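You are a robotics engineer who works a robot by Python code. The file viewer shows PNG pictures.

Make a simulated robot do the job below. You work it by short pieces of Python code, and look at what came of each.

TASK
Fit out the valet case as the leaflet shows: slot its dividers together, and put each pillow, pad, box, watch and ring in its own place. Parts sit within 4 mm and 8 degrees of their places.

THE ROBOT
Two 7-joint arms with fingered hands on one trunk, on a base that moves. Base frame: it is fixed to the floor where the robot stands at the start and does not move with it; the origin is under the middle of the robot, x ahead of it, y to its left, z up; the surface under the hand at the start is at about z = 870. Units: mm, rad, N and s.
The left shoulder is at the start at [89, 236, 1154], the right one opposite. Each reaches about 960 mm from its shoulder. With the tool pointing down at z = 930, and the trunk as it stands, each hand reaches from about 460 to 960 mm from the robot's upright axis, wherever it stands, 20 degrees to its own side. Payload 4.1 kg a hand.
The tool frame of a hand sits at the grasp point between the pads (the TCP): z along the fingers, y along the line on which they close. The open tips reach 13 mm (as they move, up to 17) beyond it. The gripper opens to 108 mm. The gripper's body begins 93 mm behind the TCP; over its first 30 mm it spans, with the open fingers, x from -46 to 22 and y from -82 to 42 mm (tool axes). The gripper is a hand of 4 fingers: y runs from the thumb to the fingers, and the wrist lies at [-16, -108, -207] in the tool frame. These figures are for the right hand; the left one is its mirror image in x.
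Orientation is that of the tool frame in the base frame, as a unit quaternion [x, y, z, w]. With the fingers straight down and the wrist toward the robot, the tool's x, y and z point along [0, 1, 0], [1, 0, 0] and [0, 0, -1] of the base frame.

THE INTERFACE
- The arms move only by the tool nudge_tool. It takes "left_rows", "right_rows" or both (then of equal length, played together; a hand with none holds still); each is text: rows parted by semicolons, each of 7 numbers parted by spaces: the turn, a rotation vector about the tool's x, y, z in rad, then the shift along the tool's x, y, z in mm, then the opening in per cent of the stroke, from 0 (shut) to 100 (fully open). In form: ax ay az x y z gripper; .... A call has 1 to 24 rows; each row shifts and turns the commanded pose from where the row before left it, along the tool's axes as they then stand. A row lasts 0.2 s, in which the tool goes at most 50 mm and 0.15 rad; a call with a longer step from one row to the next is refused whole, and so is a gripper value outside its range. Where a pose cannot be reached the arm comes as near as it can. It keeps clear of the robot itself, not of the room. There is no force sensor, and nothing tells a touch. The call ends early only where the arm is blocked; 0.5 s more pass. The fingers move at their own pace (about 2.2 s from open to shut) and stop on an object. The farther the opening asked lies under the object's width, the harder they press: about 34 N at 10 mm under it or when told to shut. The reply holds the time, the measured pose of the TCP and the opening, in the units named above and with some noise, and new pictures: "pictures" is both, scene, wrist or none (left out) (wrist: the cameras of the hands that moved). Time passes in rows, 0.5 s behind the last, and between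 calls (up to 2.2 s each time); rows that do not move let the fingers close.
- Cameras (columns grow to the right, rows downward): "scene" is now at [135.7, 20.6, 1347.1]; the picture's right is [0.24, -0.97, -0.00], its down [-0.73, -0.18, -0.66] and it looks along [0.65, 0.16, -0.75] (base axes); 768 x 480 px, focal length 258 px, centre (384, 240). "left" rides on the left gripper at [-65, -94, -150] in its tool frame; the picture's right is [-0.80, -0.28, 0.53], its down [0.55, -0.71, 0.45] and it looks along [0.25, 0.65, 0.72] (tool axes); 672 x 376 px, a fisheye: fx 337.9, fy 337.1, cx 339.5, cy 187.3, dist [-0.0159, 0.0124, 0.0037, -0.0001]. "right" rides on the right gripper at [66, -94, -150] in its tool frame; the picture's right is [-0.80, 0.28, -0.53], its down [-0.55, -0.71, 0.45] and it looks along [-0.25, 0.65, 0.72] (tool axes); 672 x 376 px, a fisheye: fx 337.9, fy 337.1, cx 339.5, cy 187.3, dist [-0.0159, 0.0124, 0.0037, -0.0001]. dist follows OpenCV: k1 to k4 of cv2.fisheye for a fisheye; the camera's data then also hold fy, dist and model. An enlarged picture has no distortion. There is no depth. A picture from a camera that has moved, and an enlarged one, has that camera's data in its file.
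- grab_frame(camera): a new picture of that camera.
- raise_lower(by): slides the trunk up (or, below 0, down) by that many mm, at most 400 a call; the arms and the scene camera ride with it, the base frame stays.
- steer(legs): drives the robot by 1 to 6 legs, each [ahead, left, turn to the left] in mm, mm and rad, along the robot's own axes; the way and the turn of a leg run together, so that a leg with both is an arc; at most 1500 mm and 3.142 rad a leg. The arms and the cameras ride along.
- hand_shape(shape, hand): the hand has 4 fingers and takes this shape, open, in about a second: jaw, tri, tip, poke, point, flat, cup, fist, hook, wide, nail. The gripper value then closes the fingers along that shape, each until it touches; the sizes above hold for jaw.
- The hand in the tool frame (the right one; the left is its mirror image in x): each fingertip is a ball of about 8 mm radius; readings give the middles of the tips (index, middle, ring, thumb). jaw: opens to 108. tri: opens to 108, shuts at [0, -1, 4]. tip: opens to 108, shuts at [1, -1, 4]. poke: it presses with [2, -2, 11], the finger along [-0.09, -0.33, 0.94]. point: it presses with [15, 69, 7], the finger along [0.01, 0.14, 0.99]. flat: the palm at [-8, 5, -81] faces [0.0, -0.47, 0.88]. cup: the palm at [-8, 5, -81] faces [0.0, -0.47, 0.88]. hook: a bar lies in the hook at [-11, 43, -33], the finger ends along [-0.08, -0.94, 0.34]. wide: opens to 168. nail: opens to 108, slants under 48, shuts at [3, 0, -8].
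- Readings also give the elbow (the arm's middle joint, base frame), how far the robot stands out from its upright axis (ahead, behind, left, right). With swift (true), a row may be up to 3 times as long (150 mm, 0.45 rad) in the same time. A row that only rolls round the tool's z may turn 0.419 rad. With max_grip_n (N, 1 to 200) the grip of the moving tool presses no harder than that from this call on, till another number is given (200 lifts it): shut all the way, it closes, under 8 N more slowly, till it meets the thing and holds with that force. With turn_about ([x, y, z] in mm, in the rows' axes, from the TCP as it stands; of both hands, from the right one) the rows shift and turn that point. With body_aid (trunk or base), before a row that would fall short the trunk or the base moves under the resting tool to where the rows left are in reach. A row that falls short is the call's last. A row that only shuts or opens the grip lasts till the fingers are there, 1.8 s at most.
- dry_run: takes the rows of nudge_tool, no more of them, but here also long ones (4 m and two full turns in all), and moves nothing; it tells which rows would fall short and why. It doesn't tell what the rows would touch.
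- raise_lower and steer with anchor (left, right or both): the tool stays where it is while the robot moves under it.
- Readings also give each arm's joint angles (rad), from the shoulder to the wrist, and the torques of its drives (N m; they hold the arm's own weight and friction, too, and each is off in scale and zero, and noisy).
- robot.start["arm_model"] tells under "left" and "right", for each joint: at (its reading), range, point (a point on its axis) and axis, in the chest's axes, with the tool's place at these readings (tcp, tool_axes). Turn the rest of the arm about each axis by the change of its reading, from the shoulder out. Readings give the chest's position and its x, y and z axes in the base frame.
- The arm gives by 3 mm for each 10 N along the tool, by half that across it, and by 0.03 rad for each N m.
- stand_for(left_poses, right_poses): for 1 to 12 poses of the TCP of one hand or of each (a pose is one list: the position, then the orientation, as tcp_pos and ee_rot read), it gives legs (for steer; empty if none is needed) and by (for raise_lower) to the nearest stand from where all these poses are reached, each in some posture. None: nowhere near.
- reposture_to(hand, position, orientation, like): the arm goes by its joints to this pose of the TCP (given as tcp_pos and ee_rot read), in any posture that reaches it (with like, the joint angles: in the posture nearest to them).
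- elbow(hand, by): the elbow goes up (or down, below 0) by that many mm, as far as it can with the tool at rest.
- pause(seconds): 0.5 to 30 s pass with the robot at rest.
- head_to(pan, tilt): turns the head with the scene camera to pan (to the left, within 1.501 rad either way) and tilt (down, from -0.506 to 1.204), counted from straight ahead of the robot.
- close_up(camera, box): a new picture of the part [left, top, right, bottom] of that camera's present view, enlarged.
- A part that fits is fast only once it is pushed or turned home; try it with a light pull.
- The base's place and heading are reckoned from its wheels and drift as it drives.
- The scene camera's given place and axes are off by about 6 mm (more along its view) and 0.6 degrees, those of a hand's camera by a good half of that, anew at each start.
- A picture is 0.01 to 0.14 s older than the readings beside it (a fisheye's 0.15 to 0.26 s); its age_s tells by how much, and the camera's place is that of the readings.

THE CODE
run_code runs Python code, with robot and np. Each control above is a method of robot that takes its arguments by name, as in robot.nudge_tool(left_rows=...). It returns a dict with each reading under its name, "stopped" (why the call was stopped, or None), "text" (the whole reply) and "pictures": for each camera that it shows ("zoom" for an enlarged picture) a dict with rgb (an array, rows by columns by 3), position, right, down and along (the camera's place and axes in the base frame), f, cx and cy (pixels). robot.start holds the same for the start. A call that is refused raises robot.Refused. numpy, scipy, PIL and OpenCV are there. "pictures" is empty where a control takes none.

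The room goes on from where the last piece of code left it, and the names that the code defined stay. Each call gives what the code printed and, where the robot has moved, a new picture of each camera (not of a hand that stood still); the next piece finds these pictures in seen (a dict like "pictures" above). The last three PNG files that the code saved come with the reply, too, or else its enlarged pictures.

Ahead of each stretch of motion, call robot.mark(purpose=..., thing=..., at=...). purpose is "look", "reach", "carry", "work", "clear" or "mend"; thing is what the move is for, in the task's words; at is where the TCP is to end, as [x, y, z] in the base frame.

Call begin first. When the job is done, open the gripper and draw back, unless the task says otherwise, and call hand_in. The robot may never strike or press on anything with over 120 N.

Request:
begin()

```text
The code runs in /workdir/runs/start0.
t: 0.0
left_tcp_pos: [583.8, 338.5, 1167.6]
left_ee_rot: [0.706, 0.708, -0.001, -0.001]
left_grip_width: 107.6
left_shape: jaw
left_fingertips: [[-9.1, 60.9, 3.7], [10.2, 61.7, 4.1], [27.8, 62.5, 0.0], [7.6, -62.0, 1.4]]
left_joint angles: [1.056, 1.307, -0.354, 2.152, 1.347, -1.756, 0.951]
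left_joint torques: [16.84, 10.55, 6.48, -2.35, -1.16, 0.63, 0.06]
left_elbow: [290.8, 560.8, 1172.4]
right_tcp_pos: [566.1, -106.2, 1194.6]
right_ee_rot: [0.707, 0.707, -0.001, -0.001]
right_grip_width: 107.7
right_shape: jaw
right_fingertips: [[8.8, 60.9, 3.5], [-10.3, 62.1, 4.5], [-28.1, 61.8, 0.3], [-7.4, -60.7, 2.1]]
right_joint angles: [1.642, 0.951, -0.785, 1.787, -1.826, 1.833, -2.047]
right_joint torques: [21.66, 5.69, 7.33, -5.2, 0.18, -0.4, 0.18]
right_elbow: [406.8, -423.7, 1271.3]
trunk travel left (down, up): [-650.0, 290.0]
robot x, y, heading: [4.6, 1.4, -0.001]
stands out: [666.0, 289.0, 644.0, 501.0]
chest position: [5.0, 0.2, 1142.8]
chest axes: [[1.0, 0.0, -0.004], [0.0, 1.0, -0.0008], [0.004, 0.0008, 1.0]]
head pan, tilt: [0.237, 0.84]
at 0 s; pictures: scene, right, left
```

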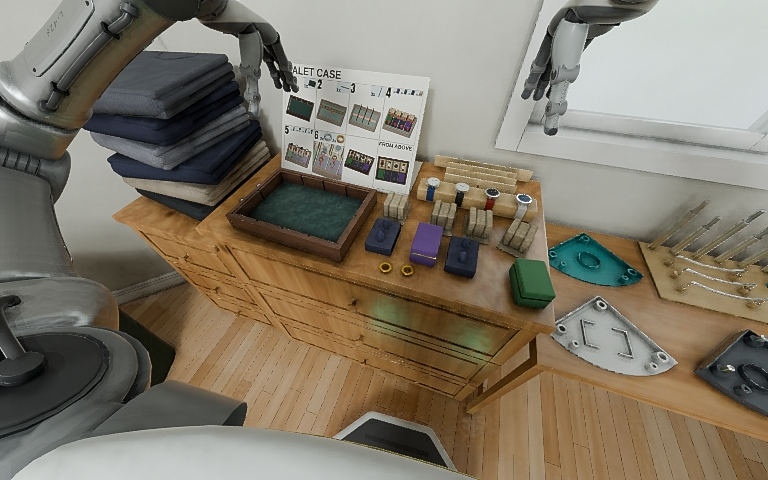

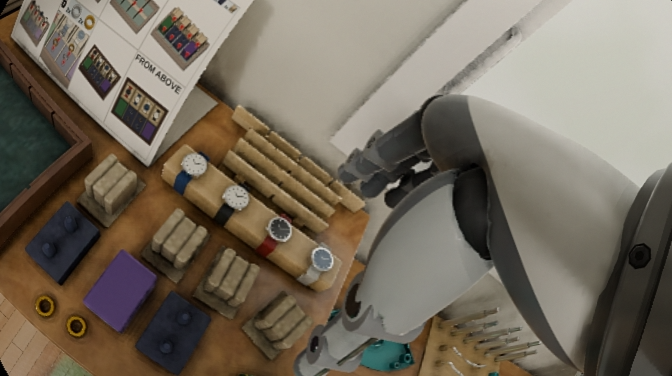

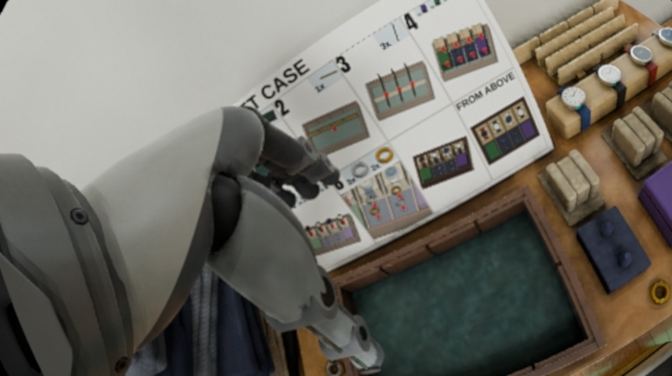

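```python
from PIL import Image
import os
print(os.getcwd())
print(robot.start.keys())
for k,v in robot.start['pictures'].items():
    print(k,{kk:vv for kk,vv in v.items() if kk!='rgb'})
def save(p,name):
    Image.fromarray(p['rgb']).save(name)
r=robot.close_up(camera='scene',box=[275,55,435,195]); save(r['pictures']['zoom'],'leaf.png'); print(r['text'])
print({kk:vv for kk,vv in r['pictures']['zoom'].items() if kk!='rgb'}, r['pictures']['zoom']['rgb'].shape)
r=robot.close_up(camera='scene',box=[355,140,565,320]); save(r['pictures']['zoom'],'parts.png')
r=robot.close_up(camera='scene',box=[215,150,395,280]); save(r['pictures']['zoom'],'case.png')
```

```text
/workdir/runs/start0
dict_keys(['stopped', 'text', 't', 'left_tcp_pos', 'left_ee_rot', 'left_grip_width', 'left_shape', 'left_fingertips', 'left_joint angles', 'left_joint torques', 'left_elbow', 'right_tcp_pos', 'right_ee_rot', 'right_grip_width', 'right_shape', 'right_fingertips', 'right_joint angles', 'right_joint torques', 'right_elbow', 'trunk travel left (down, up)', 'robot x, y, heading', 'stands out', 'chest position', 'chest axes', 'head pan, tilt', 'pictures', 'arm_model'])
scene {'position': array([ 135.7,   20.6, 1347.1]), 'right': array([ 2.358e-01, -9.718e-01, -1.000e-04]), 'down': array([-0.7263, -0.1761, -0.6645]), 'along': array([ 0.6457,  0.1568, -0.7473]), 'f': 258.5, 'cx': 384.0, 'cy': 240.0, 'age_s': 0.128}
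right {'position': array([ 474. ,  -40.3, 1344.5]), 'right': array([ 0.2831, -0.7983,  0.5316]), 'down': array([-0.7071, -0.5482, -0.4466]), 'along': array([ 0.648 , -0.2495, -0.7197]), 'f': 337.9, 'cx': 339.5, 'cy': 187.3, 'fy': 337.1, 'dist': array([-0.0159,  0.0124,  0.0037, -0.0001]), 'model': 'fisheye', 'age_s': 0.221}
left {'position': array([ 490.4,  272.9, 1317.3]), 'right': array([-0.2831, -0.7976, -0.5326]), 'down': array([-0.7065,  0.549 , -0.4466]), 'along': array([ 0.6486,  0.2499, -0.7189]), 'f': 337.9, 'cx': 339.5, 'cy': 187.3, 'fy': 337.1, 'dist': array([-0.0159,  0.0124,  0.0037, -0.0001]), 'model': 'fisheye', 'age_s': 0.229}
3.43 times; it has an f, cx and cy of its own
{'position': array([ 135.7,   20.6, 1347.1]), 'right': array([ 2.358e-01, -9.718e-01, -1.000e-04]), 'down': array([-0.7263, -0.1761, -0.6645]), 'along': array([ 0.6457,  0.1568, -0.7473]), 'f': 886.2, 'cx': 483.4, 'cy': 634.3, 'age_s': 0.128} (480, 768, 3)
at 0 s; pictures: leaf.png, parts.png, case.png
```

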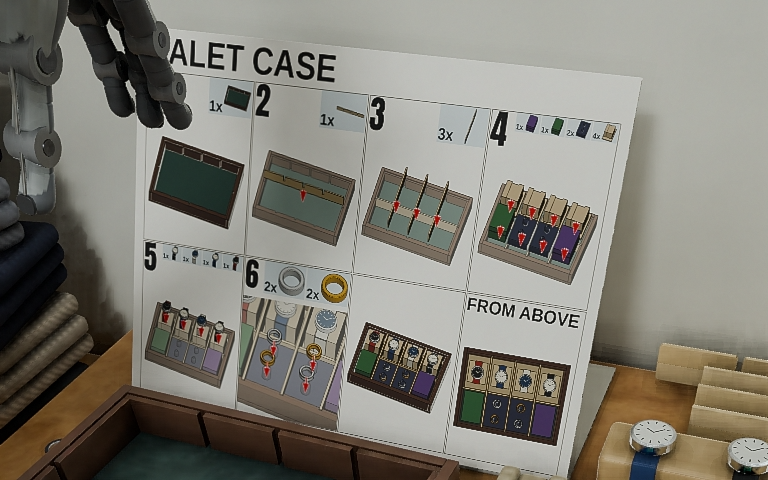

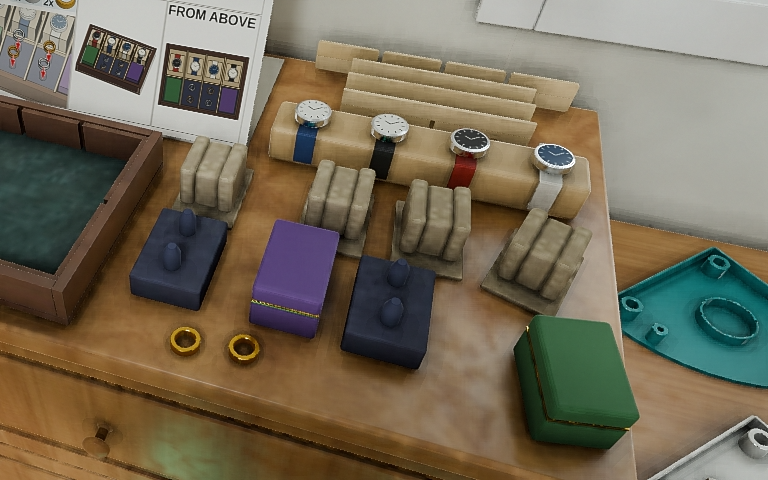

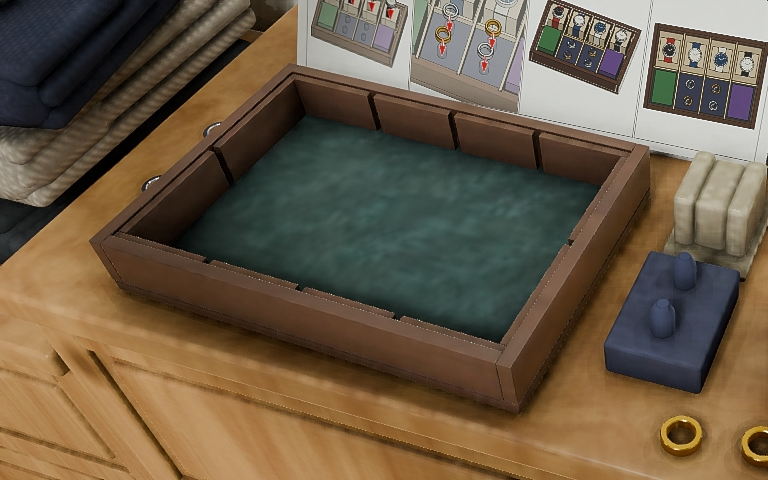

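```python
def zoom(cam,box,name):
    r=robot.close_up(camera=cam,box=box); p=r['pictures']['zoom']; save(p,name); return p
z1=zoom('scene',[370,138,425,192],'a.png')
z2=zoom('scene',[278,120,350,182],'b.png')
z3=zoom('scene',[345,80,425,145],'c.png')
```

```text
at 0 s; pictures: a.png, b.png, c.png
```

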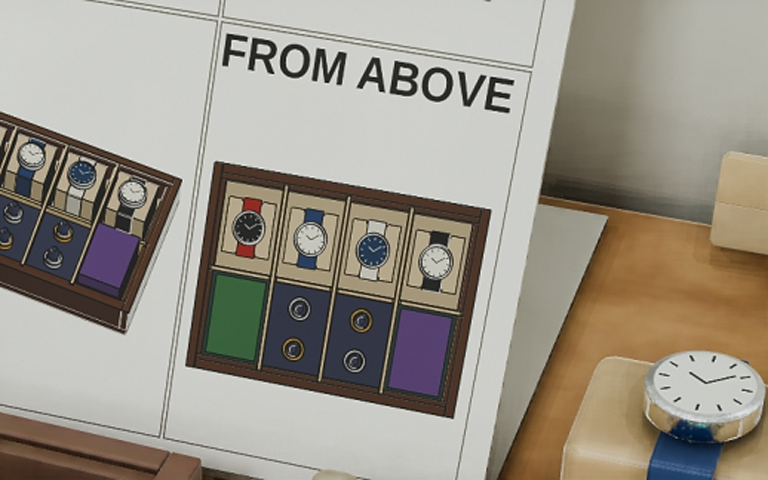

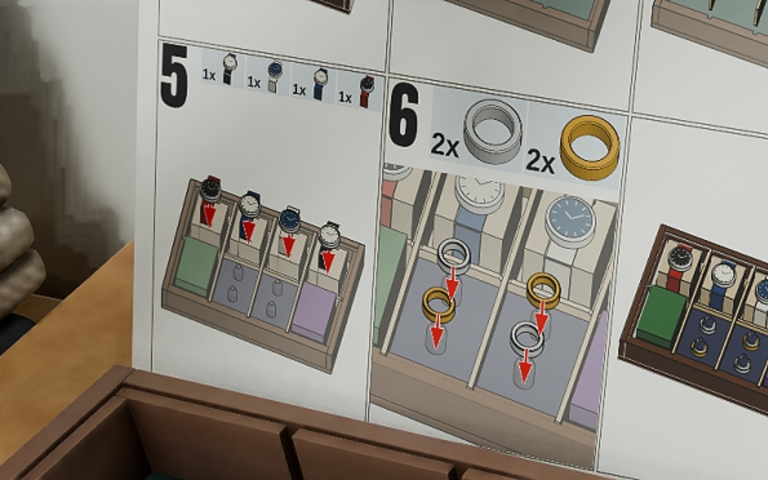

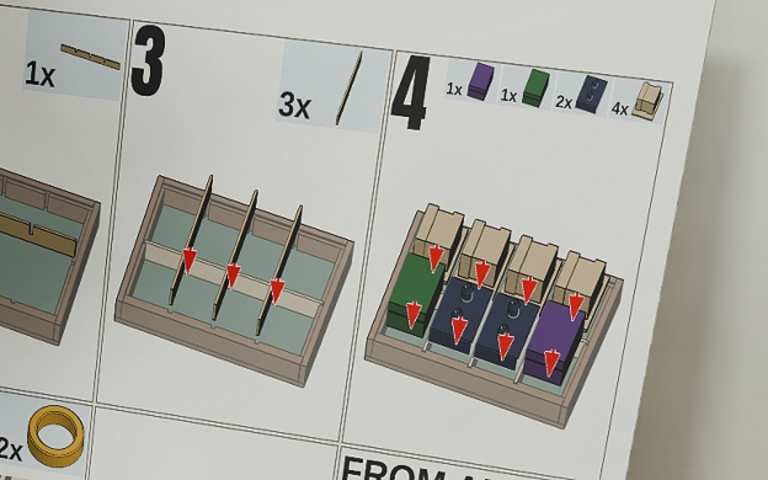

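```python
z1=zoom('left',[400,80,560,200],'a.png')
z2=zoom('left',[300,135,440,255],'b.png')
z3=zoom('right',[70,50,190,160],'c.png')
```

```text
at 0 s; pictures: a.png, b.png, c.png
```

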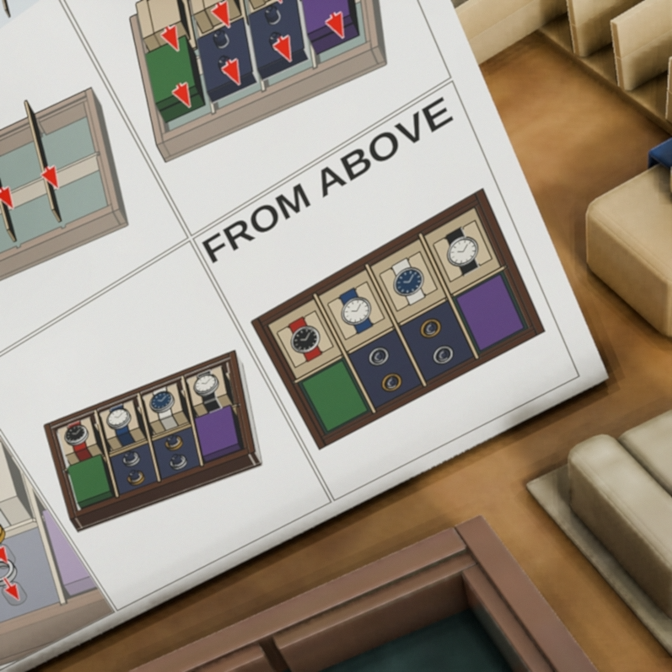

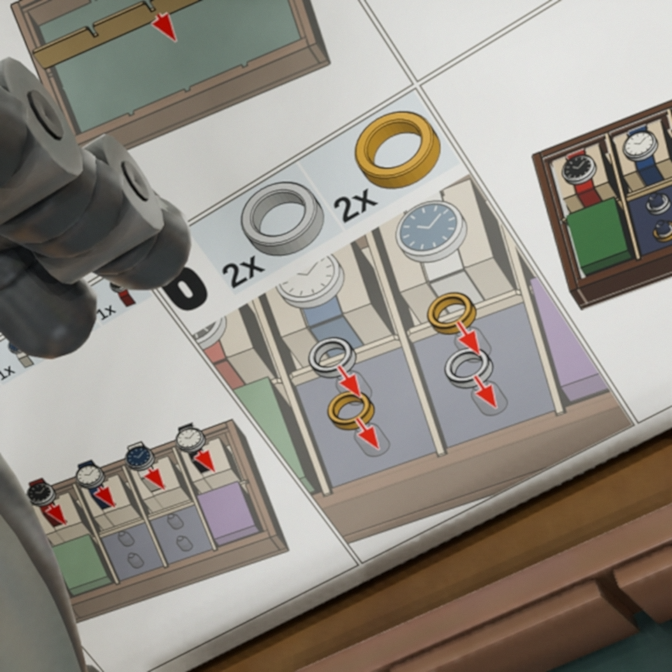

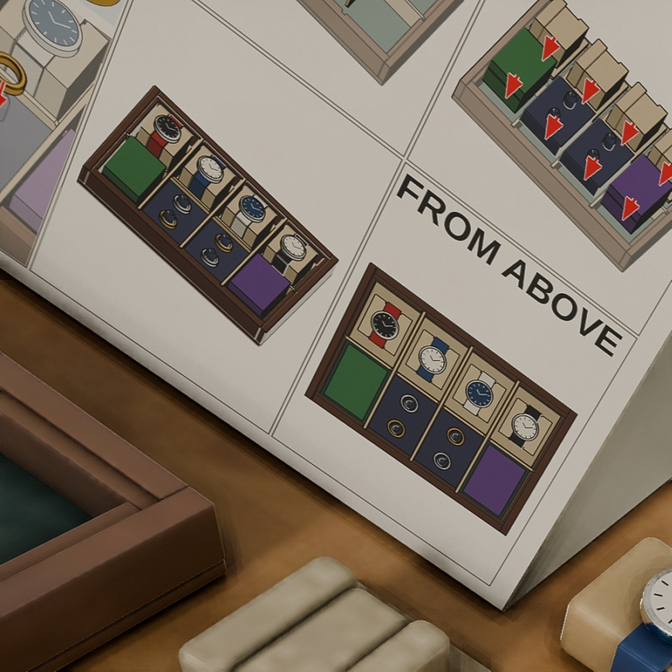

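```python
Z={}
Z['div']=zoom('scene',[415,140,543,220],'a.png')
Z['rdiv']=zoom('right',[215,90,375,250],'b.png')
Z['rwatch']=zoom('right',[150,130,350,330],'c.png')
for k in Z: print(k,{kk:vv for kk,vv in Z[k].items() if kk!='rgb'})
```

```text
div {'position': array([ 135.7,   20.6, 1347.1]), 'right': array([ 2.358e-01, -9.718e-01, -1.000e-04]), 'down': array([-0.7263, -0.1761, -0.6645]), 'along': array([ 0.6457,  0.1568, -0.7473]), 'f': 1550.9, 'cx': -186.0, 'cy': 600.0, 'age_s': 0.128}
rdiv {'position': array([ 474. ,  -40.3, 1344.5]), 'right': array([ 0.2831, -0.7983,  0.5316]), 'down': array([-0.7071, -0.5482, -0.4466]), 'along': array([ 0.648 , -0.2495, -0.7197]), 'f': 1315.9, 'cx': 527.2, 'cy': 411.4, 'age_s': 0.221}
rwatch {'position': array([ 474. ,  -40.3, 1344.5]), 'right': array([ 0.2831, -0.7983,  0.5316]), 'down': array([-0.7071, -0.5482, -0.4466]), 'along': array([ 0.648 , -0.2495, -0.7197]), 'f': 942.4, 'cx': 640.7, 'cy': 185.1, 'age_s': 0.221}
at 0 s; pictures: a.png, b.png, c.png
```

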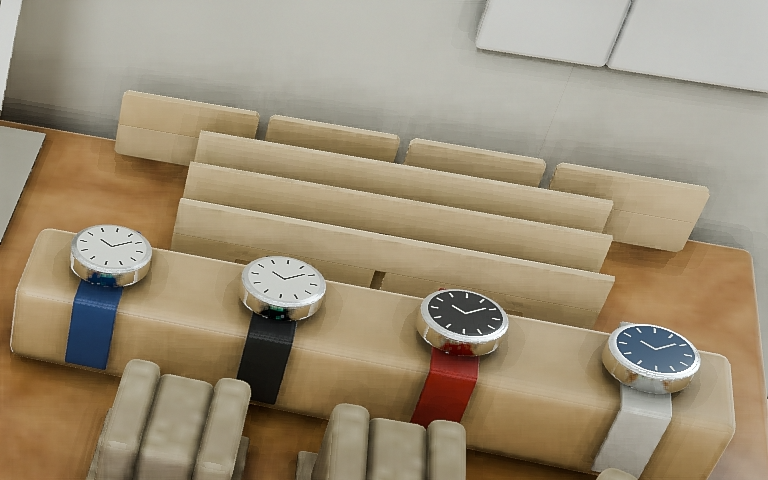

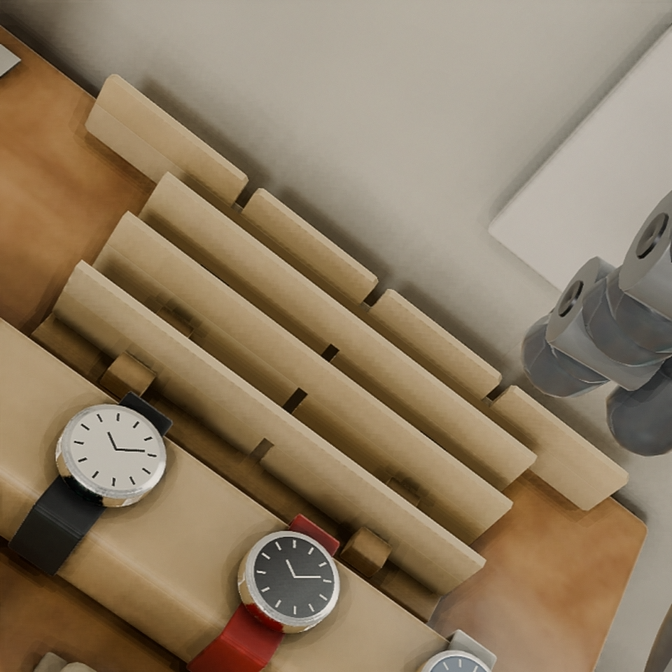

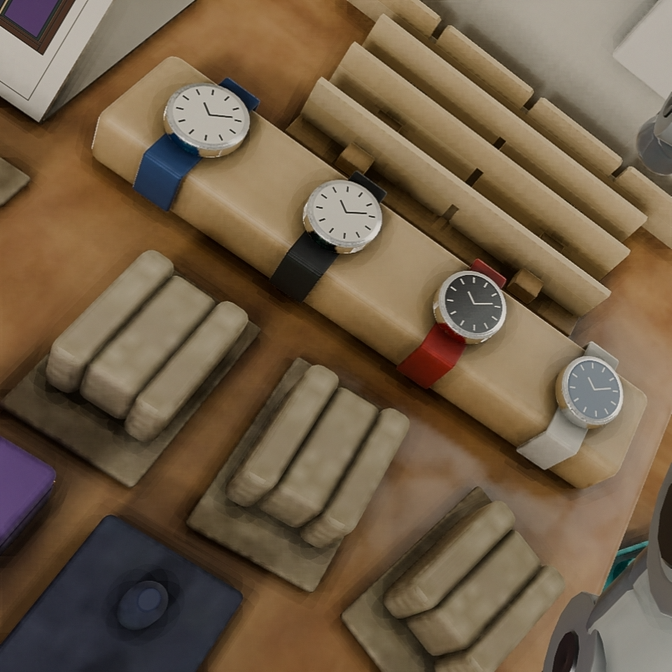

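```python
import cv2, json
from scipy.spatial.transform import Rotation as Rot
from scipy.optimize import least_squares
np.set_printoptions(precision=1,suppress=True,linewidth=160)
def Rcam(p):
    R=np.array([p['right'],p['down'],p['along']],float)
    u,s,vt=np.linalg.svd(R); return u@vt
def ray(p,uv):
    u,v=uv
    if p.get('model')=='fisheye':
        K=np.array([[p['f'],0,p['cx']],[0,p['fy'],p['cy']],[0,0,1.]])
        q=cv2.fisheye.undistortPoints(np.array([[[u,v]]],float),K,np.array(p['dist'],float))[0,0]
        d=np.array([q[0],q[1],1.])
    else: d=np.array([(u-p['cx'])/p['f'],(v-p['cy'])/p.get('fy',p['f']),1.])
    d=Rcam(p).T@d; return np.array(p['position'],float),d/np.linalg.norm(d)
def proj(p,X):
    X=np.asarray(X,float); one=X.ndim==1; X=np.atleast_2d(X)
    c=(X-p['position'])@Rcam(p).T
    if p.get('model')=='fisheye':
        r=np.hypot(c[:,0],c[:,1]); th=np.arctan2(r,c[:,2]); k=p['dist']
        td=th*(1+k[0]*th**2+k[1]*th**4+k[2]*th**6+k[3]*th**8); s=td/np.maximum(r,1e-9)
        o=np.c_[p['f']*c[:,0]*s+p['cx'],p['fy']*c[:,1]*s+p['cy']]
    else: o=np.c_[p['f']*c[:,0]/c[:,2]+p['cx'],p.get('fy',p['f'])*c[:,1]/c[:,2]+p['cy']]
    return o[0] if one else o
def onz(p,uv,z):
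    o,d=ray(p,uv); return o+d*(z-o[2])/d[2]
def tri(obs):
    A=np.zeros((3,3)); b=np.zeros(3); rs=[ray(p,uv) for p,uv in obs]
    for o,d in rs:
        M=np.eye(3)-np.outer(d,d); A+=M; b+=M@o
    X=np.linalg.solve(A,b)
    return X,[round(float(np.linalg.norm(np.cross(X-o,d))),1) for o,d in rs]
S0=robot.start['pictures']
Z['caseS']=zoom('scene',[220,155,388,270],'a.png')
Z['caseL']=zoom('left',[320,170,620,376],'b.png')
Z['caseR']=zoom('right',[0,60,200,260],'c.png')
for k in ['caseS','caseL','caseR']: print(k,{kk:vv for kk,vv in Z[k].items() if kk!='rgb'})
```

```text
caseS {'position': array([ 135.7,   20.6, 1347.1]), 'right': array([ 0.2, -1. , -0. ]), 'down': array([-0.7, -0.2, -0.7]), 'along': array([ 0.6,  0.2, -0.7]), 'f': 1078.9, 'cx': 717.9, 'cy': 354.8, 'age_s': 0.128}
caseL {'position': array([ 490.4,  272.9, 1317.3]), 'right': array([-0.3, -0.8, -0.5]), 'down': array([-0.7,  0.5, -0.4]), 'along': array([ 0.6,  0.2, -0.7]), 'f': 494.5, 'cx': 31.9, 'cy': 136.9, 'age_s': 0.229}
caseR {'position': array([ 474. ,  -40.3, 1344.5]), 'right': array([ 0.3, -0.8,  0.5]), 'down': array([-0.7, -0.5, -0.4]), 'along': array([ 0.6, -0.2, -0.7]), 'f': 529.6, 'cx': 904.9, 'cy': 414.2, 'age_s': 0.221}
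at 0 s; pictures: a.png, b.png, c.png
```

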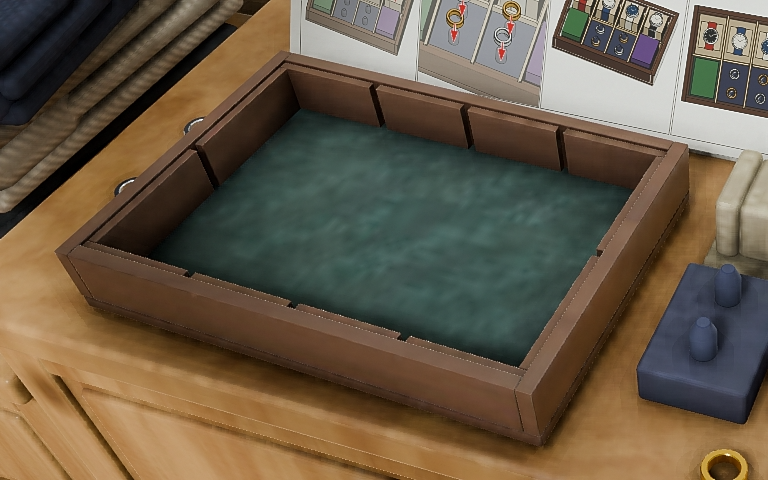

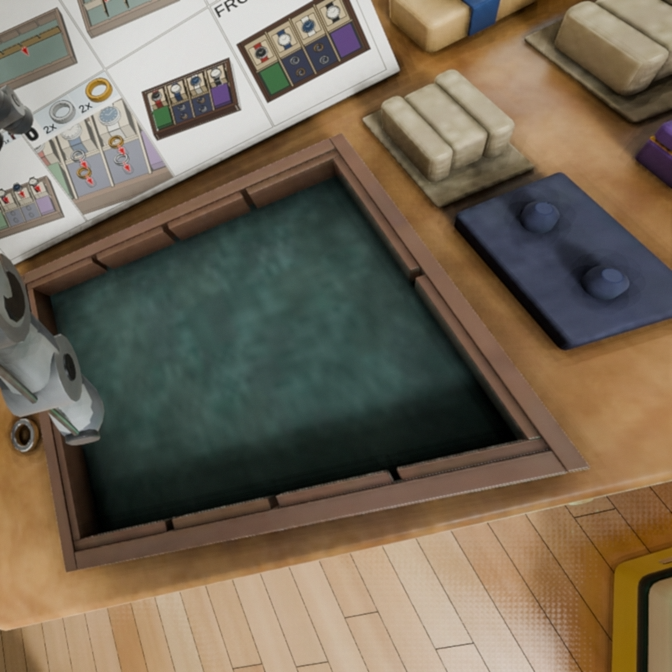

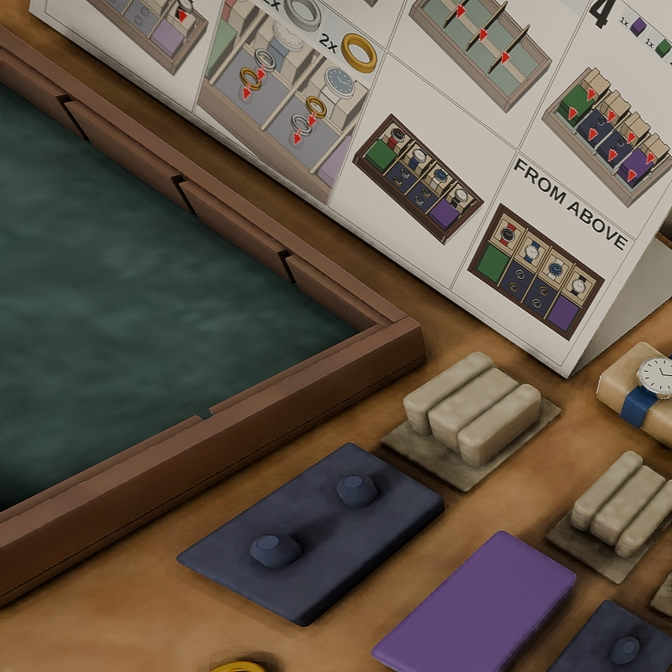

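```python
S,L,R_=Z['caseS'],Z['caseL'],Z['caseR']
print('far right top',tri([(S,(688,145)),(L,(342,133)),(R_,(421,325))]))
print('near right top',tri([(S,(531,393)),(L,(588,467))]))
print('near left top',tri([(S,(55,251)),(L,(66,570))]))
print('far left top',onz(S,(285,52),920))
print('slot R top',tri([(S,(598,253)),(L,(416,278)),(R_,(205,414))]))
print('slot far 3',tri([(S,(561,129)),(L,(245,194)),(R_,(283,254))]))
print('slot far 2',tri([(S,(465,107)),(L,(166,229)),(R_,(176,179))]))
print('slot far 1',tri([(S,(373,86)),(L,(97,259)),(R_,(61,99))]))
print('slot near 3',tri([(S,(405,334)),(L,(394,470))]))
print('slot near 2',tri([(S,(294,302)),(L,(272,497))]))
print('slot near 1',tri([(S,(191,271)),(L,(169,520))]))
print('floor far right',tri([(S,(632,192)),(L,(334,178)),(R_,(357,331))]))
print('peg far',tri([(S,(729,268)),(L,(544,209)),(R_,(354,484))]))
print('peg near',tri([(S,(704,322)),(L,(611,277)),(R_,(266,546))]))
print('leaflet corner',tri([(L,(399,72)),(R_,(566,377))]))
```

```text
far right top (array([668.5, 173.8, 921.9]), [4.6, 3.5, 4.0])
near right top (array([457. , 200.9, 916.9]), [3.0, 3.0])
near left top (array([494.7, 507.3, 917.1]), [1.3, 1.3])
far left top [710.7 474.6 920. ]
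slot R top (array([560.8, 200.8, 919.4]), [6.1, 5.0, 4.8])
slot far 3 (array([663.2, 257.3, 924. ]), [4.9, 4.2, 4.7])
slot far 2 (array([670. , 325.6, 925.7]), [4.4, 4.0, 4.3])
slot far 1 (array([675.8, 391.6, 928.6]), [2.9, 3.7, 4.0])
slot near 3 (array([481.6, 281.5, 916.2]), [1.9, 1.9])
slot near 2 (array([490.3, 352.4, 915.7]), [1.6, 1.6])
slot near 1 (array([498.7, 421.7, 916.3]), [1.5, 1.5])
floor far right (array([646.9, 201.4, 902. ]), [3.0, 3.9, 2.7])
peg far (array([562.5, 121.9, 922.7]), [5.2, 4.9, 5.9])
peg near (array([518.4, 126. , 922.7]), [5.6, 5.9, 7.0])
leaflet corner (array([713.4,  98. , 870.9]), [1.4, 1.4])
at 0 s; pictures: none, as the robot has not moved
```

```python
import time
np.set_printoptions(precision=3,suppress=True,linewidth=160)
print(json.dumps(robot.start['arm_model'],default=lambda o:o.tolist() if hasattr(o,'tolist') else str(o)))
print([m for m in dir(robot) if not m.startswith('_')])
Z['hand']=zoom('scene',[490,0,690,145],'a.png')
Z['p1']=zoom('scene',[355,185,483,285],'b.png')
Z['p2']=zoom('scene',[435,200,563,315],'c.png')
```

```text
{"left": {"at": [1.05575, 1.30743, -0.35448, 2.15182, 1.34809, -1.75528, 0.95051], "range": [[-1.15192, 2.96706], [-0.40143, 2.56563], [-2.56563, 2.56563], [0.03491, 2.51327], [-2.86234, 2.86234], [-2.00713, 2.00713], [-3.00197, 3.00197]], "point": [[65.4, 164.7, 0.7], [84.3, 235.0, 11.4], [137.7, 336.7, 11.5], [284.8, 562.2, 30.4], [345.6, 494.4, 92.6], [464.6, 352.6, 235.3], [498.0, 352.7, 191.6]], "axis": [[0.0012, -0.9551, -0.2963], [0.4892, -0.2579, 0.8332], [-0.4648, -0.8854, -0.0011], [0.5222, -0.2731, -0.8079], [-0.3425, 0.8004, -0.492], [-0.6464, -0.5808, -0.4948], [-0.6074, -0.0009, 0.7944]], "slides": [false, false, false, false, false, false, false], "tcp": [574.3, 336.7, 29.1], "tool_axes":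 [[-0.0001, 1.0, 0.001], [1.0, 0.0001, 0.007], [0.007, 0.001, -1.0]]}, "right": {"at": [1.64253, 0.95033, -0.78627, 1.78792, -1.82544, 1.83172, -2.0471], "range": [[-1.15192, 2.96706], [-0.40143, 2.56563], [-2.56563, 2.56563], [0.03491, 2.51327], [-2.86234, 2.86234], [-2.00713, 2.00713], [-3.00197, 3.00197]], "point": [[65.4, -166.6, 0.4], [87.0, -233.3, 22.7], [178.0, -297.9, 49.9], [402.4, -424.6, 130.1], [449.9, -346.1, 191.2], [447.7, -123.6, 262.7], [481.1, -123.5, 219.0]], "axis": [[-0.0012, -0.9556, 0.2947], [0.0756, -0.294, -0.9528], [0.7928, -0.5618, 0.2362], [-0.4807, -0.3383, 0.809], [0.195, 0.8582, 0.4748], [-0.7062, 0.4588, -0.5392], [0.6073, 0.0009, -0.7945]], "slides": [false, false, false, false, false, false, false], "tcp": [557.3, -107.2, 56.5], "tool_axes": [[-0.0004, 1.0, 0.0009], [1.0, 0.0003, 0.0068], [0.0068, 0.0009, -1.0]]}}
['Refused', 'start']
at 0 s; pictures: a.png, b.png, c.png
```

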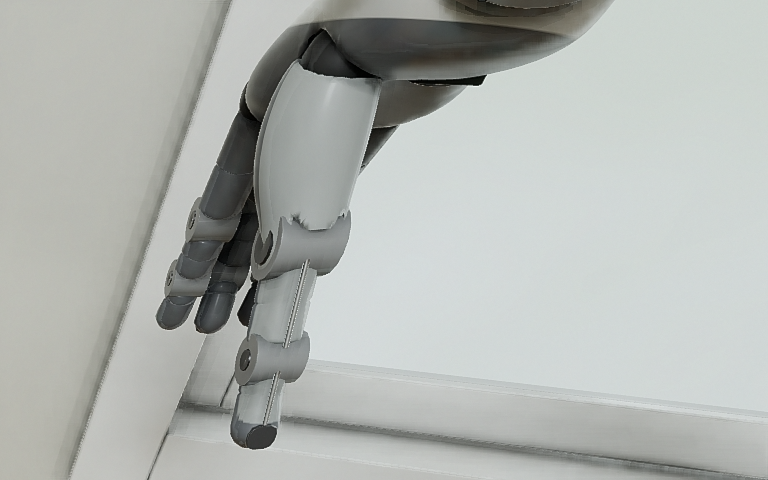

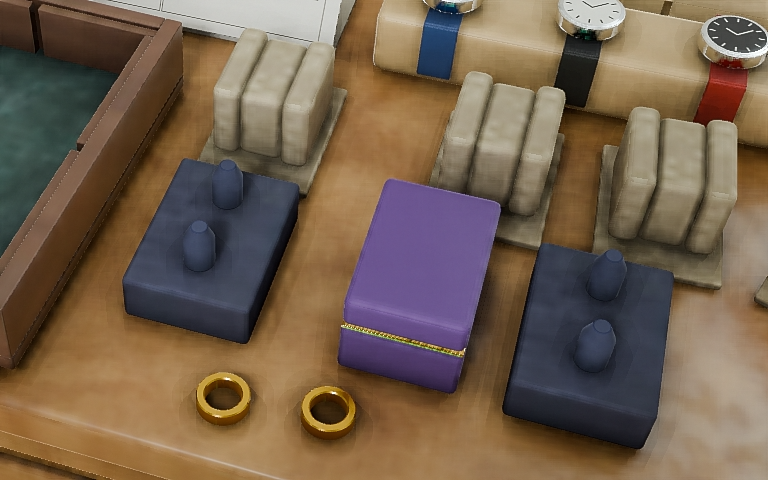

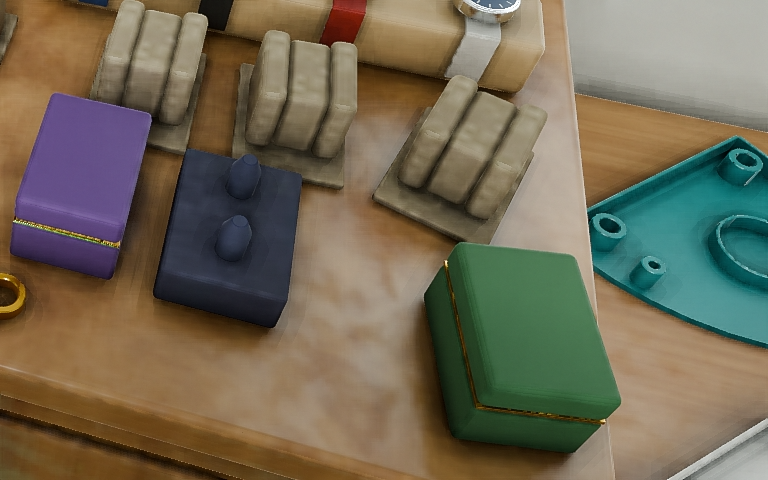

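```python
Z['s1']=zoom('scene',[300,130,428,210],'a.png')
Z['l1']=zoom('left',[440,100,600,260],'b.png')
Z['r1']=zoom('right',[20,70,180,230],'c.png')
```

```text
at 0 s; pictures: a.png, b.png, c.png
```

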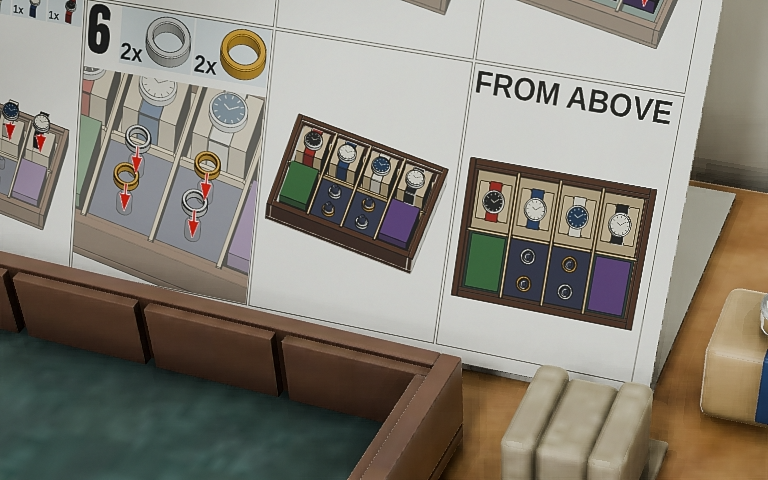

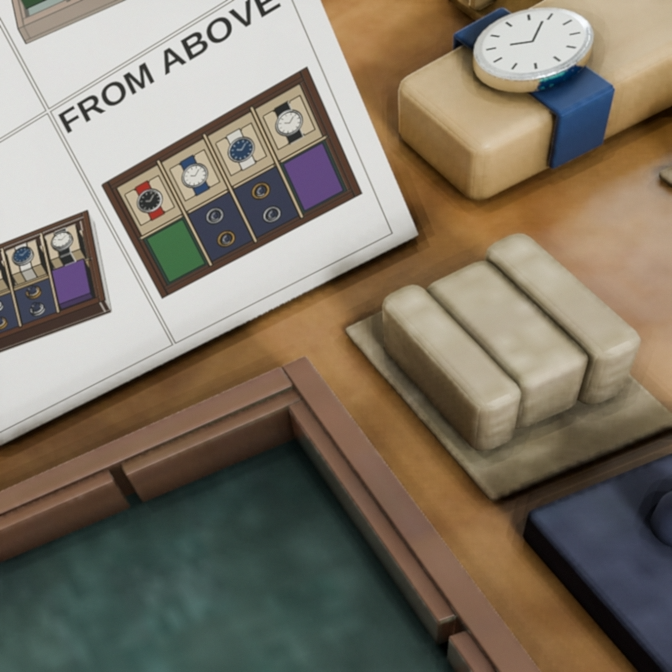

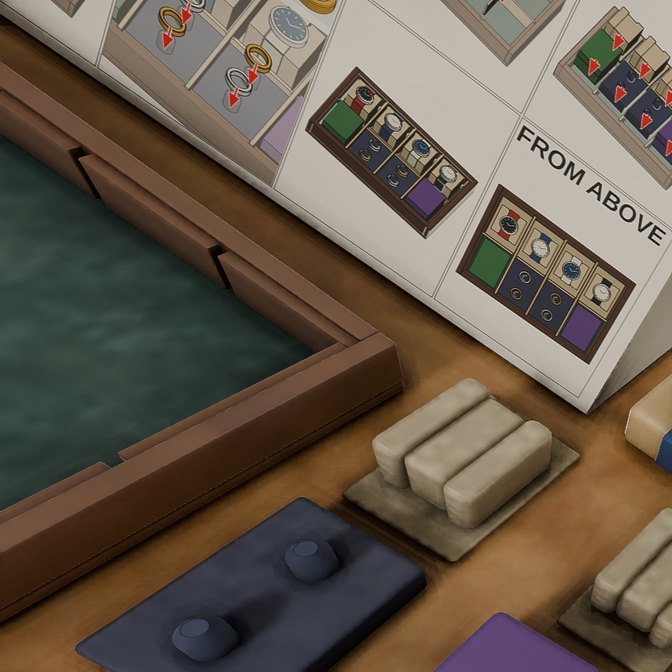

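```python
Z['l2']=zoom('left',[520,0,672,152],'a.png')
Z['l3']=zoom('left',[520,160,672,360],'b.png')
Z['r2']=zoom('right',[10,190,220,376],'c.png')
```

```text
at 0 s; pictures: a.png, b.png, c.png
```

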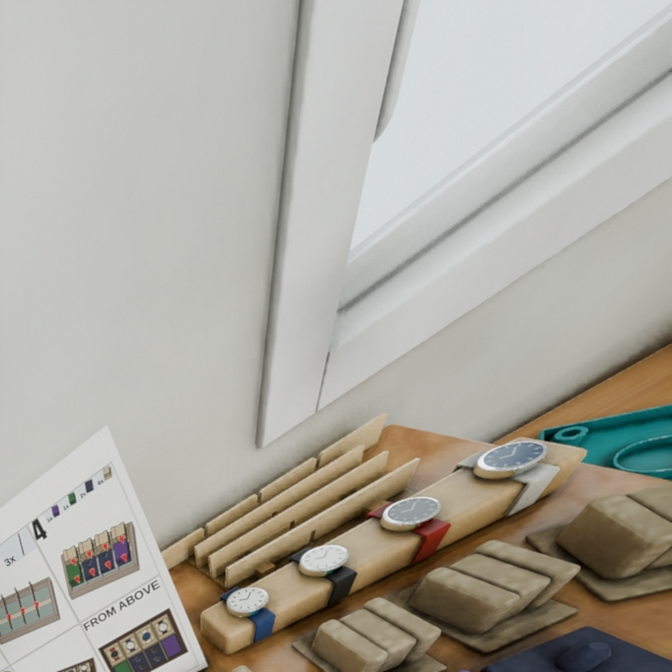

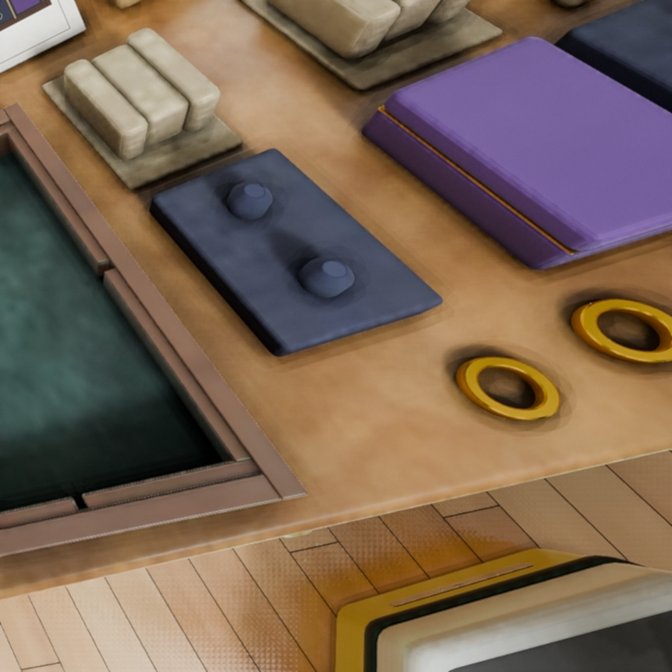

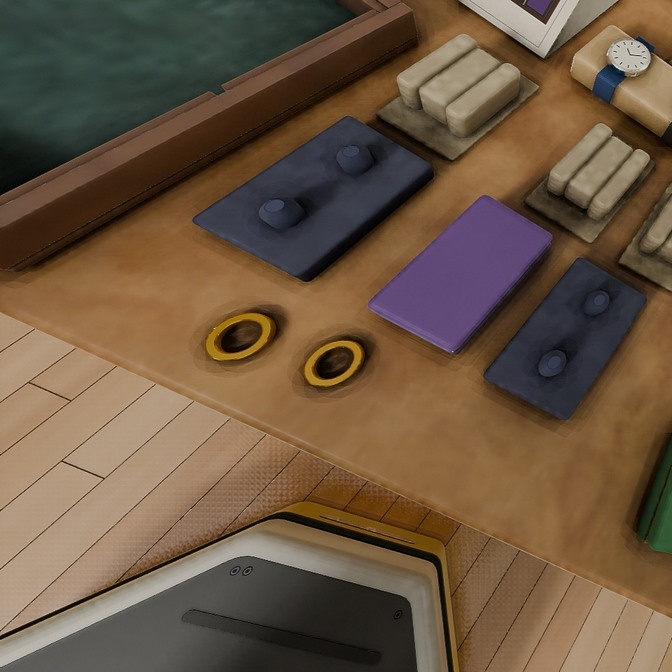

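```python
np.set_printoptions(precision=1,suppress=True,linewidth=160)
CAL={'scene':np.zeros(6),'left':np.zeros(6),'right':np.zeros(6)}
for k in ['div','caseS','hand','p1','p2','s1']: Z[k]['cam']='scene'
for k in ['caseL','l1','l2','l3']: Z[k]['cam']='left'
for k in ['rdiv','rwatch','caseR','r1','r2']: Z[k]['cam']='right'
for k in S0: S0[k]['cam']=k; Z['0'+k]=S0[k]
for k in Z: Z[k]['shot']=Z[k]['cam']+'0'
SHOT={}
def cor(p,cal=None,shot=None):
    c=(cal or CAL)[p['cam']]+(shot if shot is not None else SHOT).get(p.get('shot'),0)
    R=Rcam(p); q=dict(p); q['position']=np.array(p['position'])+R.T@c[:3]
    R2=Rot.from_rotvec(c[3:]).as_matrix()@R
    q['right'],q['down'],q['along']=R2; return q
OBS={}
def ob(name,**kw):
    OBS.setdefault(name,{}).update(kw)
ob('fa_TL',s1=(470,157),l1=(103,185),r1=(500,184))
ob('fa_TR',s1=(657,189),l1=(307,68),r1=(636,283))
ob('fa_BR',s1=(632,330),l1=(361,193),r1=(591,365))
ob('fa_BL',s1=(452,294),l1=(164,297),r1=(456,270))
ob('grid1',s1=(474,60),l1=(49,111),r1=(520,116))
ob('cFR',s1=(461,358),l1=(304,357),r1=(395,344))
ob('cNR',caseS=(531,393),l3=(306,494))
ob('cNL',caseS=(55,251),caseL=(66,570))
ob('peg1f',p1=(228,163),l3=(254,190),r1=(305,549))
ob('peg1n',p1=(199,225),l3=(335,268),r1=(194,627))
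ob('peg2f',p1=(614,254),r2=(600,298))
ob('peg2n',p1=(602,324),r2=(554,360))
ob('g1',p1=(223,394),l3=(510,386),r2=(238,336))
ob('g2',p1=(328,408),r2=(333,364))
ob('wblue',div=(110,245),l1=(532,41),rwatch=(207,115))
ob('wblack',div=(284,278),l2=(324,556),rwatch=(344,211))
ob('wred',div=(464,313),l2=(412,511),rwatch=(472,303))
ob('wwhite',div=(653,348),l2=(513,456),rwatch=(594,388))
ob('win',div=(477,49),l2=(258,447),rdiv=(489,228))
ob('s1L',div=(181,199),rdiv=(81,261),l2=(226,569))
ob('s1R',div=(615,278),rdiv=(486,562),l2=(419,458))
ob('s2L',div=(191,163),rdiv=(127,212))
ob('s2R',div=(613,237),rdiv=(512,504),l2=(388,451))
ob('s3L',div=(201,131),rdiv=(168,172))
ob('s3R',div=(613,202),rdiv=(537,453),l2=(363,446))
def bundle(names=None,sig_px=1.5,verbose=True,extra=None):
    names=names or [n for n in OBS if len(OBS[n])>=2]
    X0=np.array([tri([(cor(Z[k]),uv) for k,uv in OBS[n].items()])[0] for n in names])
    shots=sorted({Z[k]['shot'] for n in names for k in OBS[n]})
    cams=['scene','left','right']
    sg={'scene':np.r_[3.5,3.5,6,[0.007]*3],'left':np.r_[2,2,3,[0.004]*3],'right':np.r_[2,2,3,[0.004]*3]}
    ssg=np.r_[[0.4]*3,[0.0012]*3]
    def unpack(x):
        cal={c:x[6*i:6*i+6]*sg[c] for i,c in enumerate(cams)}
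        sh={s:x[18+6*i:24+6*i]*ssg for i,s in enumerate(shots)}
        return cal,sh,x[18+6*len(shots):].reshape(-1,3)
    keys=sorted({k for n in names for k in OBS[n]})
    idx={k:[i for i,n in enumerate(names) if k in OBS[n]] for k in keys}
    uv={k:np.array([OBS[names[i]][k] for i in idx[k]],float) for k in keys}
    def res(x,rep=False):
        cal,sh,X=unpack(x); r=[x[:18+6*len(shots)]]; out={}
        for k in keys:
            e=proj(cor(Z[k],cal,sh),X[idx[k]])-uv[k]; out[k]=e
            r.append((e/(sig_px if 'model' not in Z[k] else 0.8)).ravel())
        if extra: r.append(extra(dict(zip(names,X)),cal,sh))
        return out if rep else np.concatenate(r)
    x0=np.r_[np.zeros(18+6*len(shots)),X0.ravel()]
    s=least_squares(res,x0,loss='soft_l1',f_scale=2.0,x_scale='jac')
    cal,sh,X=unpack(s.x); CAL.update(cal); SHOT.update(sh)
    P=dict(zip(names,X)); out=res(s.x,True)
    if verbose:
        for c in cams: print(c,cal[c][:3],np.degrees(cal[c][3:]).round(2).tolist())
        for i,n in enumerate(names):
            print(n,X[i],{k:out[k][idx[k].index(i)].round(1).tolist() for k in OBS[n]})
    return P
P=bundle()
```

```text
scene [-2.   0.3 -3.5] [0.41, 0.03, -0.04]
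left [ 0.1 -0.  -5.1] [0.05, -0.05, 0.27]
right [-0.3 -0.5  7.2] [-0.03, -0.11, -0.3]
fa_TL [770.9 193.  955.6] {'s1': [1.3, 0.2], 'l1': [-0.6, -0.2], 'r1': [-1.0, 0.2]}
fa_TR [763.5 103.1 956.1] {'s1': [-0.2, 0.3], 'l1': [-0.4, -0.9], 'r1': [-0.5, 0.8]}
fa_BR [732.5 105.1 899.1] {'s1': [0.6, 0.4], 'l1': [-0.1, -0.2], 'r1': [-0.6, -0.5]}
fa_BL [738.4 195.2 901. ] {'s1': [0.0, -0.7], 'l1': [-0.4, -0.0], 'r1': [-0.2, 1.5]}
grid1 [791.7 196.4 992.8] {'s1': [0.0, 0.1], 'l1': [0.2, 0.2], 'r1': [0.2, -0.5]}
cFR [671.8 173.1 916.1] {'s1': [-0.4, 0.1], 'l1': [0.2, -0.1], 'r1': [0.2, -0.2]}
cNR [452.  199.7 917.6] {'caseS': [-1.0, 0.4], 'l3': [0.4, -0.8]}
cNL [489.9 508.3 915.2] {'caseS': [-0.4, -0.0], 'caseL': [0.4, -0.3]}
peg1f [563.8 121.  920.4] {'p1': [-0.2, 0.3], 'l3': [0.5, 0.4], 'r1': [0.3, -0.9]}
peg1n [520.  124.6 920.7] {'p1': [0.0, -0.5], 'l3': [-0.1, 0.6], 'r1': [0.2, 0.3]}
peg2f [548.  -66.8 919.6] {'p1': [-0.1, -0.0], 'r2': [0.1, 0.1]}
peg2n [503.8 -62.6 920.5] {'p1': [-0.2, -0.1], 'r2': [0.3, 0.2]}
g1 [458.8  98.3 876.1] {'p1': [-0.3, -0.6], 'l3': [0.0, 1.1], 'r2': [0.9, 0.1]}
g2 [461.9  49.  876.3] {'p1': [0.5, 0.2], 'r2': [-0.5, -0.6]}
wblue [736.7  29.5 923.4] {'div': [0.5, 0.2], 'l1': [0.5, 0.9], 'rwatch': [0.3, -1.5]}
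wblack [729.9 -48.2 923.9] {'div': [-0.4, -0.3], 'l2': [0.5, 1.2], 'rwatch': [0.6, 0.1]}
wred [ 723.1 -125.6  923.6] {'div': [-0.2, 0.2], 'l2': [-0.0, -0.6], 'rwatch': [0.1, -0.0]}
wwhite [ 716.8 -203.   924.2] {'div': [0.7, 0.0], 'l2': [-0.4, -0.6], 'rwatch': [-1.1, -0.1]}
win [ 914.4 -131.3  944.7] {'div': [-0.7, -0.2], 'l2': [1.2, 1.6], 'rdiv': [0.9, -0.1]}
s1L [802.3   0.6 908.9] {'div': [-0.1, 0.6], 'rdiv': [0.0, -0.5], 'l2': [0.5, -0.8]}
s1R [ 783.3 -198.3  911.1] {'div': [0.3, -0.1], 'rdiv': [-0.4, 0.1], 'l2': [-0.3, -0.3]}
s2L [835.4  -1.8 908.8] {'div': [0.1, 0.0], 'rdiv': [-0.0, -0.1]}
s2R [ 816.3 -200.2  911. ] {'div': [-0.1, -0.2], 'rdiv': [0.0, 0.4], 'l2': [-0.4, -0.4]}
s3L [866.1  -4.7 908.6] {'div': [0.5, 0.3], 'rdiv': [-0.3, -0.4]}
s3R [ 848.8 -203.5  909.7] {'div': [-0.4, -0.7], 'rdiv': [-0.0, 1.8], 'l2': [-2.0, -1.5]}
at 0 s; pictures: none, as the robot has not moved
```

```python
def zoom(cam,box,name=None,key=None):
    r=robot.close_up(camera=cam,box=[int(round(b)) for b in box]); p=r['pictures']['zoom']; p['cam']=cam; p['shot']=cam+str(NSHOT[cam])
    if name: save(p,name)
    if key: Z[key]=p
    return p
NSHOT={'scene':0,'left':0,'right':0}
def ortho(p,z,xr,yr,s=2.0,grid=20):
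    q=cor(p)
    xs=np.arange(xr[1],xr[0],-1/s)-0.5/s; ys=np.arange(yr[1],yr[0],-1/s)-0.5/s
    XX,YY=np.meshgrid(xs,ys,indexing='ij')
    uv=proj(q,np.c_[XX.ravel(),YY.ravel(),np.full(XX.size,z)]).astype(np.float32)-0.5
    im=cv2.remap(p['rgb'],uv[:,0].reshape(XX.shape),uv[:,1].reshape(XX.shape),cv2.INTER_CUBIC)
    if grid:
        im=im.copy()
        for x in range(int(np.ceil(xr[0]/grid)*grid),int(xr[1]),grid):
            v=int((xr[1]-x)*s); cv2.line(im,(0,v),(8,v),(255,255,0),1); cv2.putText(im,str(x),(9,v+4),0,0.35,(255,255,0),1)
            for y in range(int(np.ceil(yr[0]/grid)*grid),int(yr[1]),grid):
                u=int((yr[1]-y)*s); im[max(v-1,0):v+1,max(u-1,0):u+1]=(255,255,0)
        for y in range(int(np.ceil(yr[0]/grid)*grid),int(yr[1]),grid):
            u=int((yr[1]-y)*s); cv2.line(im,(u,0),(u,8),(255,255,0),1); cv2.putText(im,str(y),(u-12,19),0,0.35,(255,255,0),1)
    return im
def sv(im,name): Image.fromarray(im).save(name)
zoom('right',[290,90,420,220],'a.png','rwin')
zoom('scene',[470,120,598,200],'b.png','swin')
zoom('left',[540,0,640,70],'c.png','lwin')
```

```text
at 0 s; pictures: a.png, b.png, c.png
```

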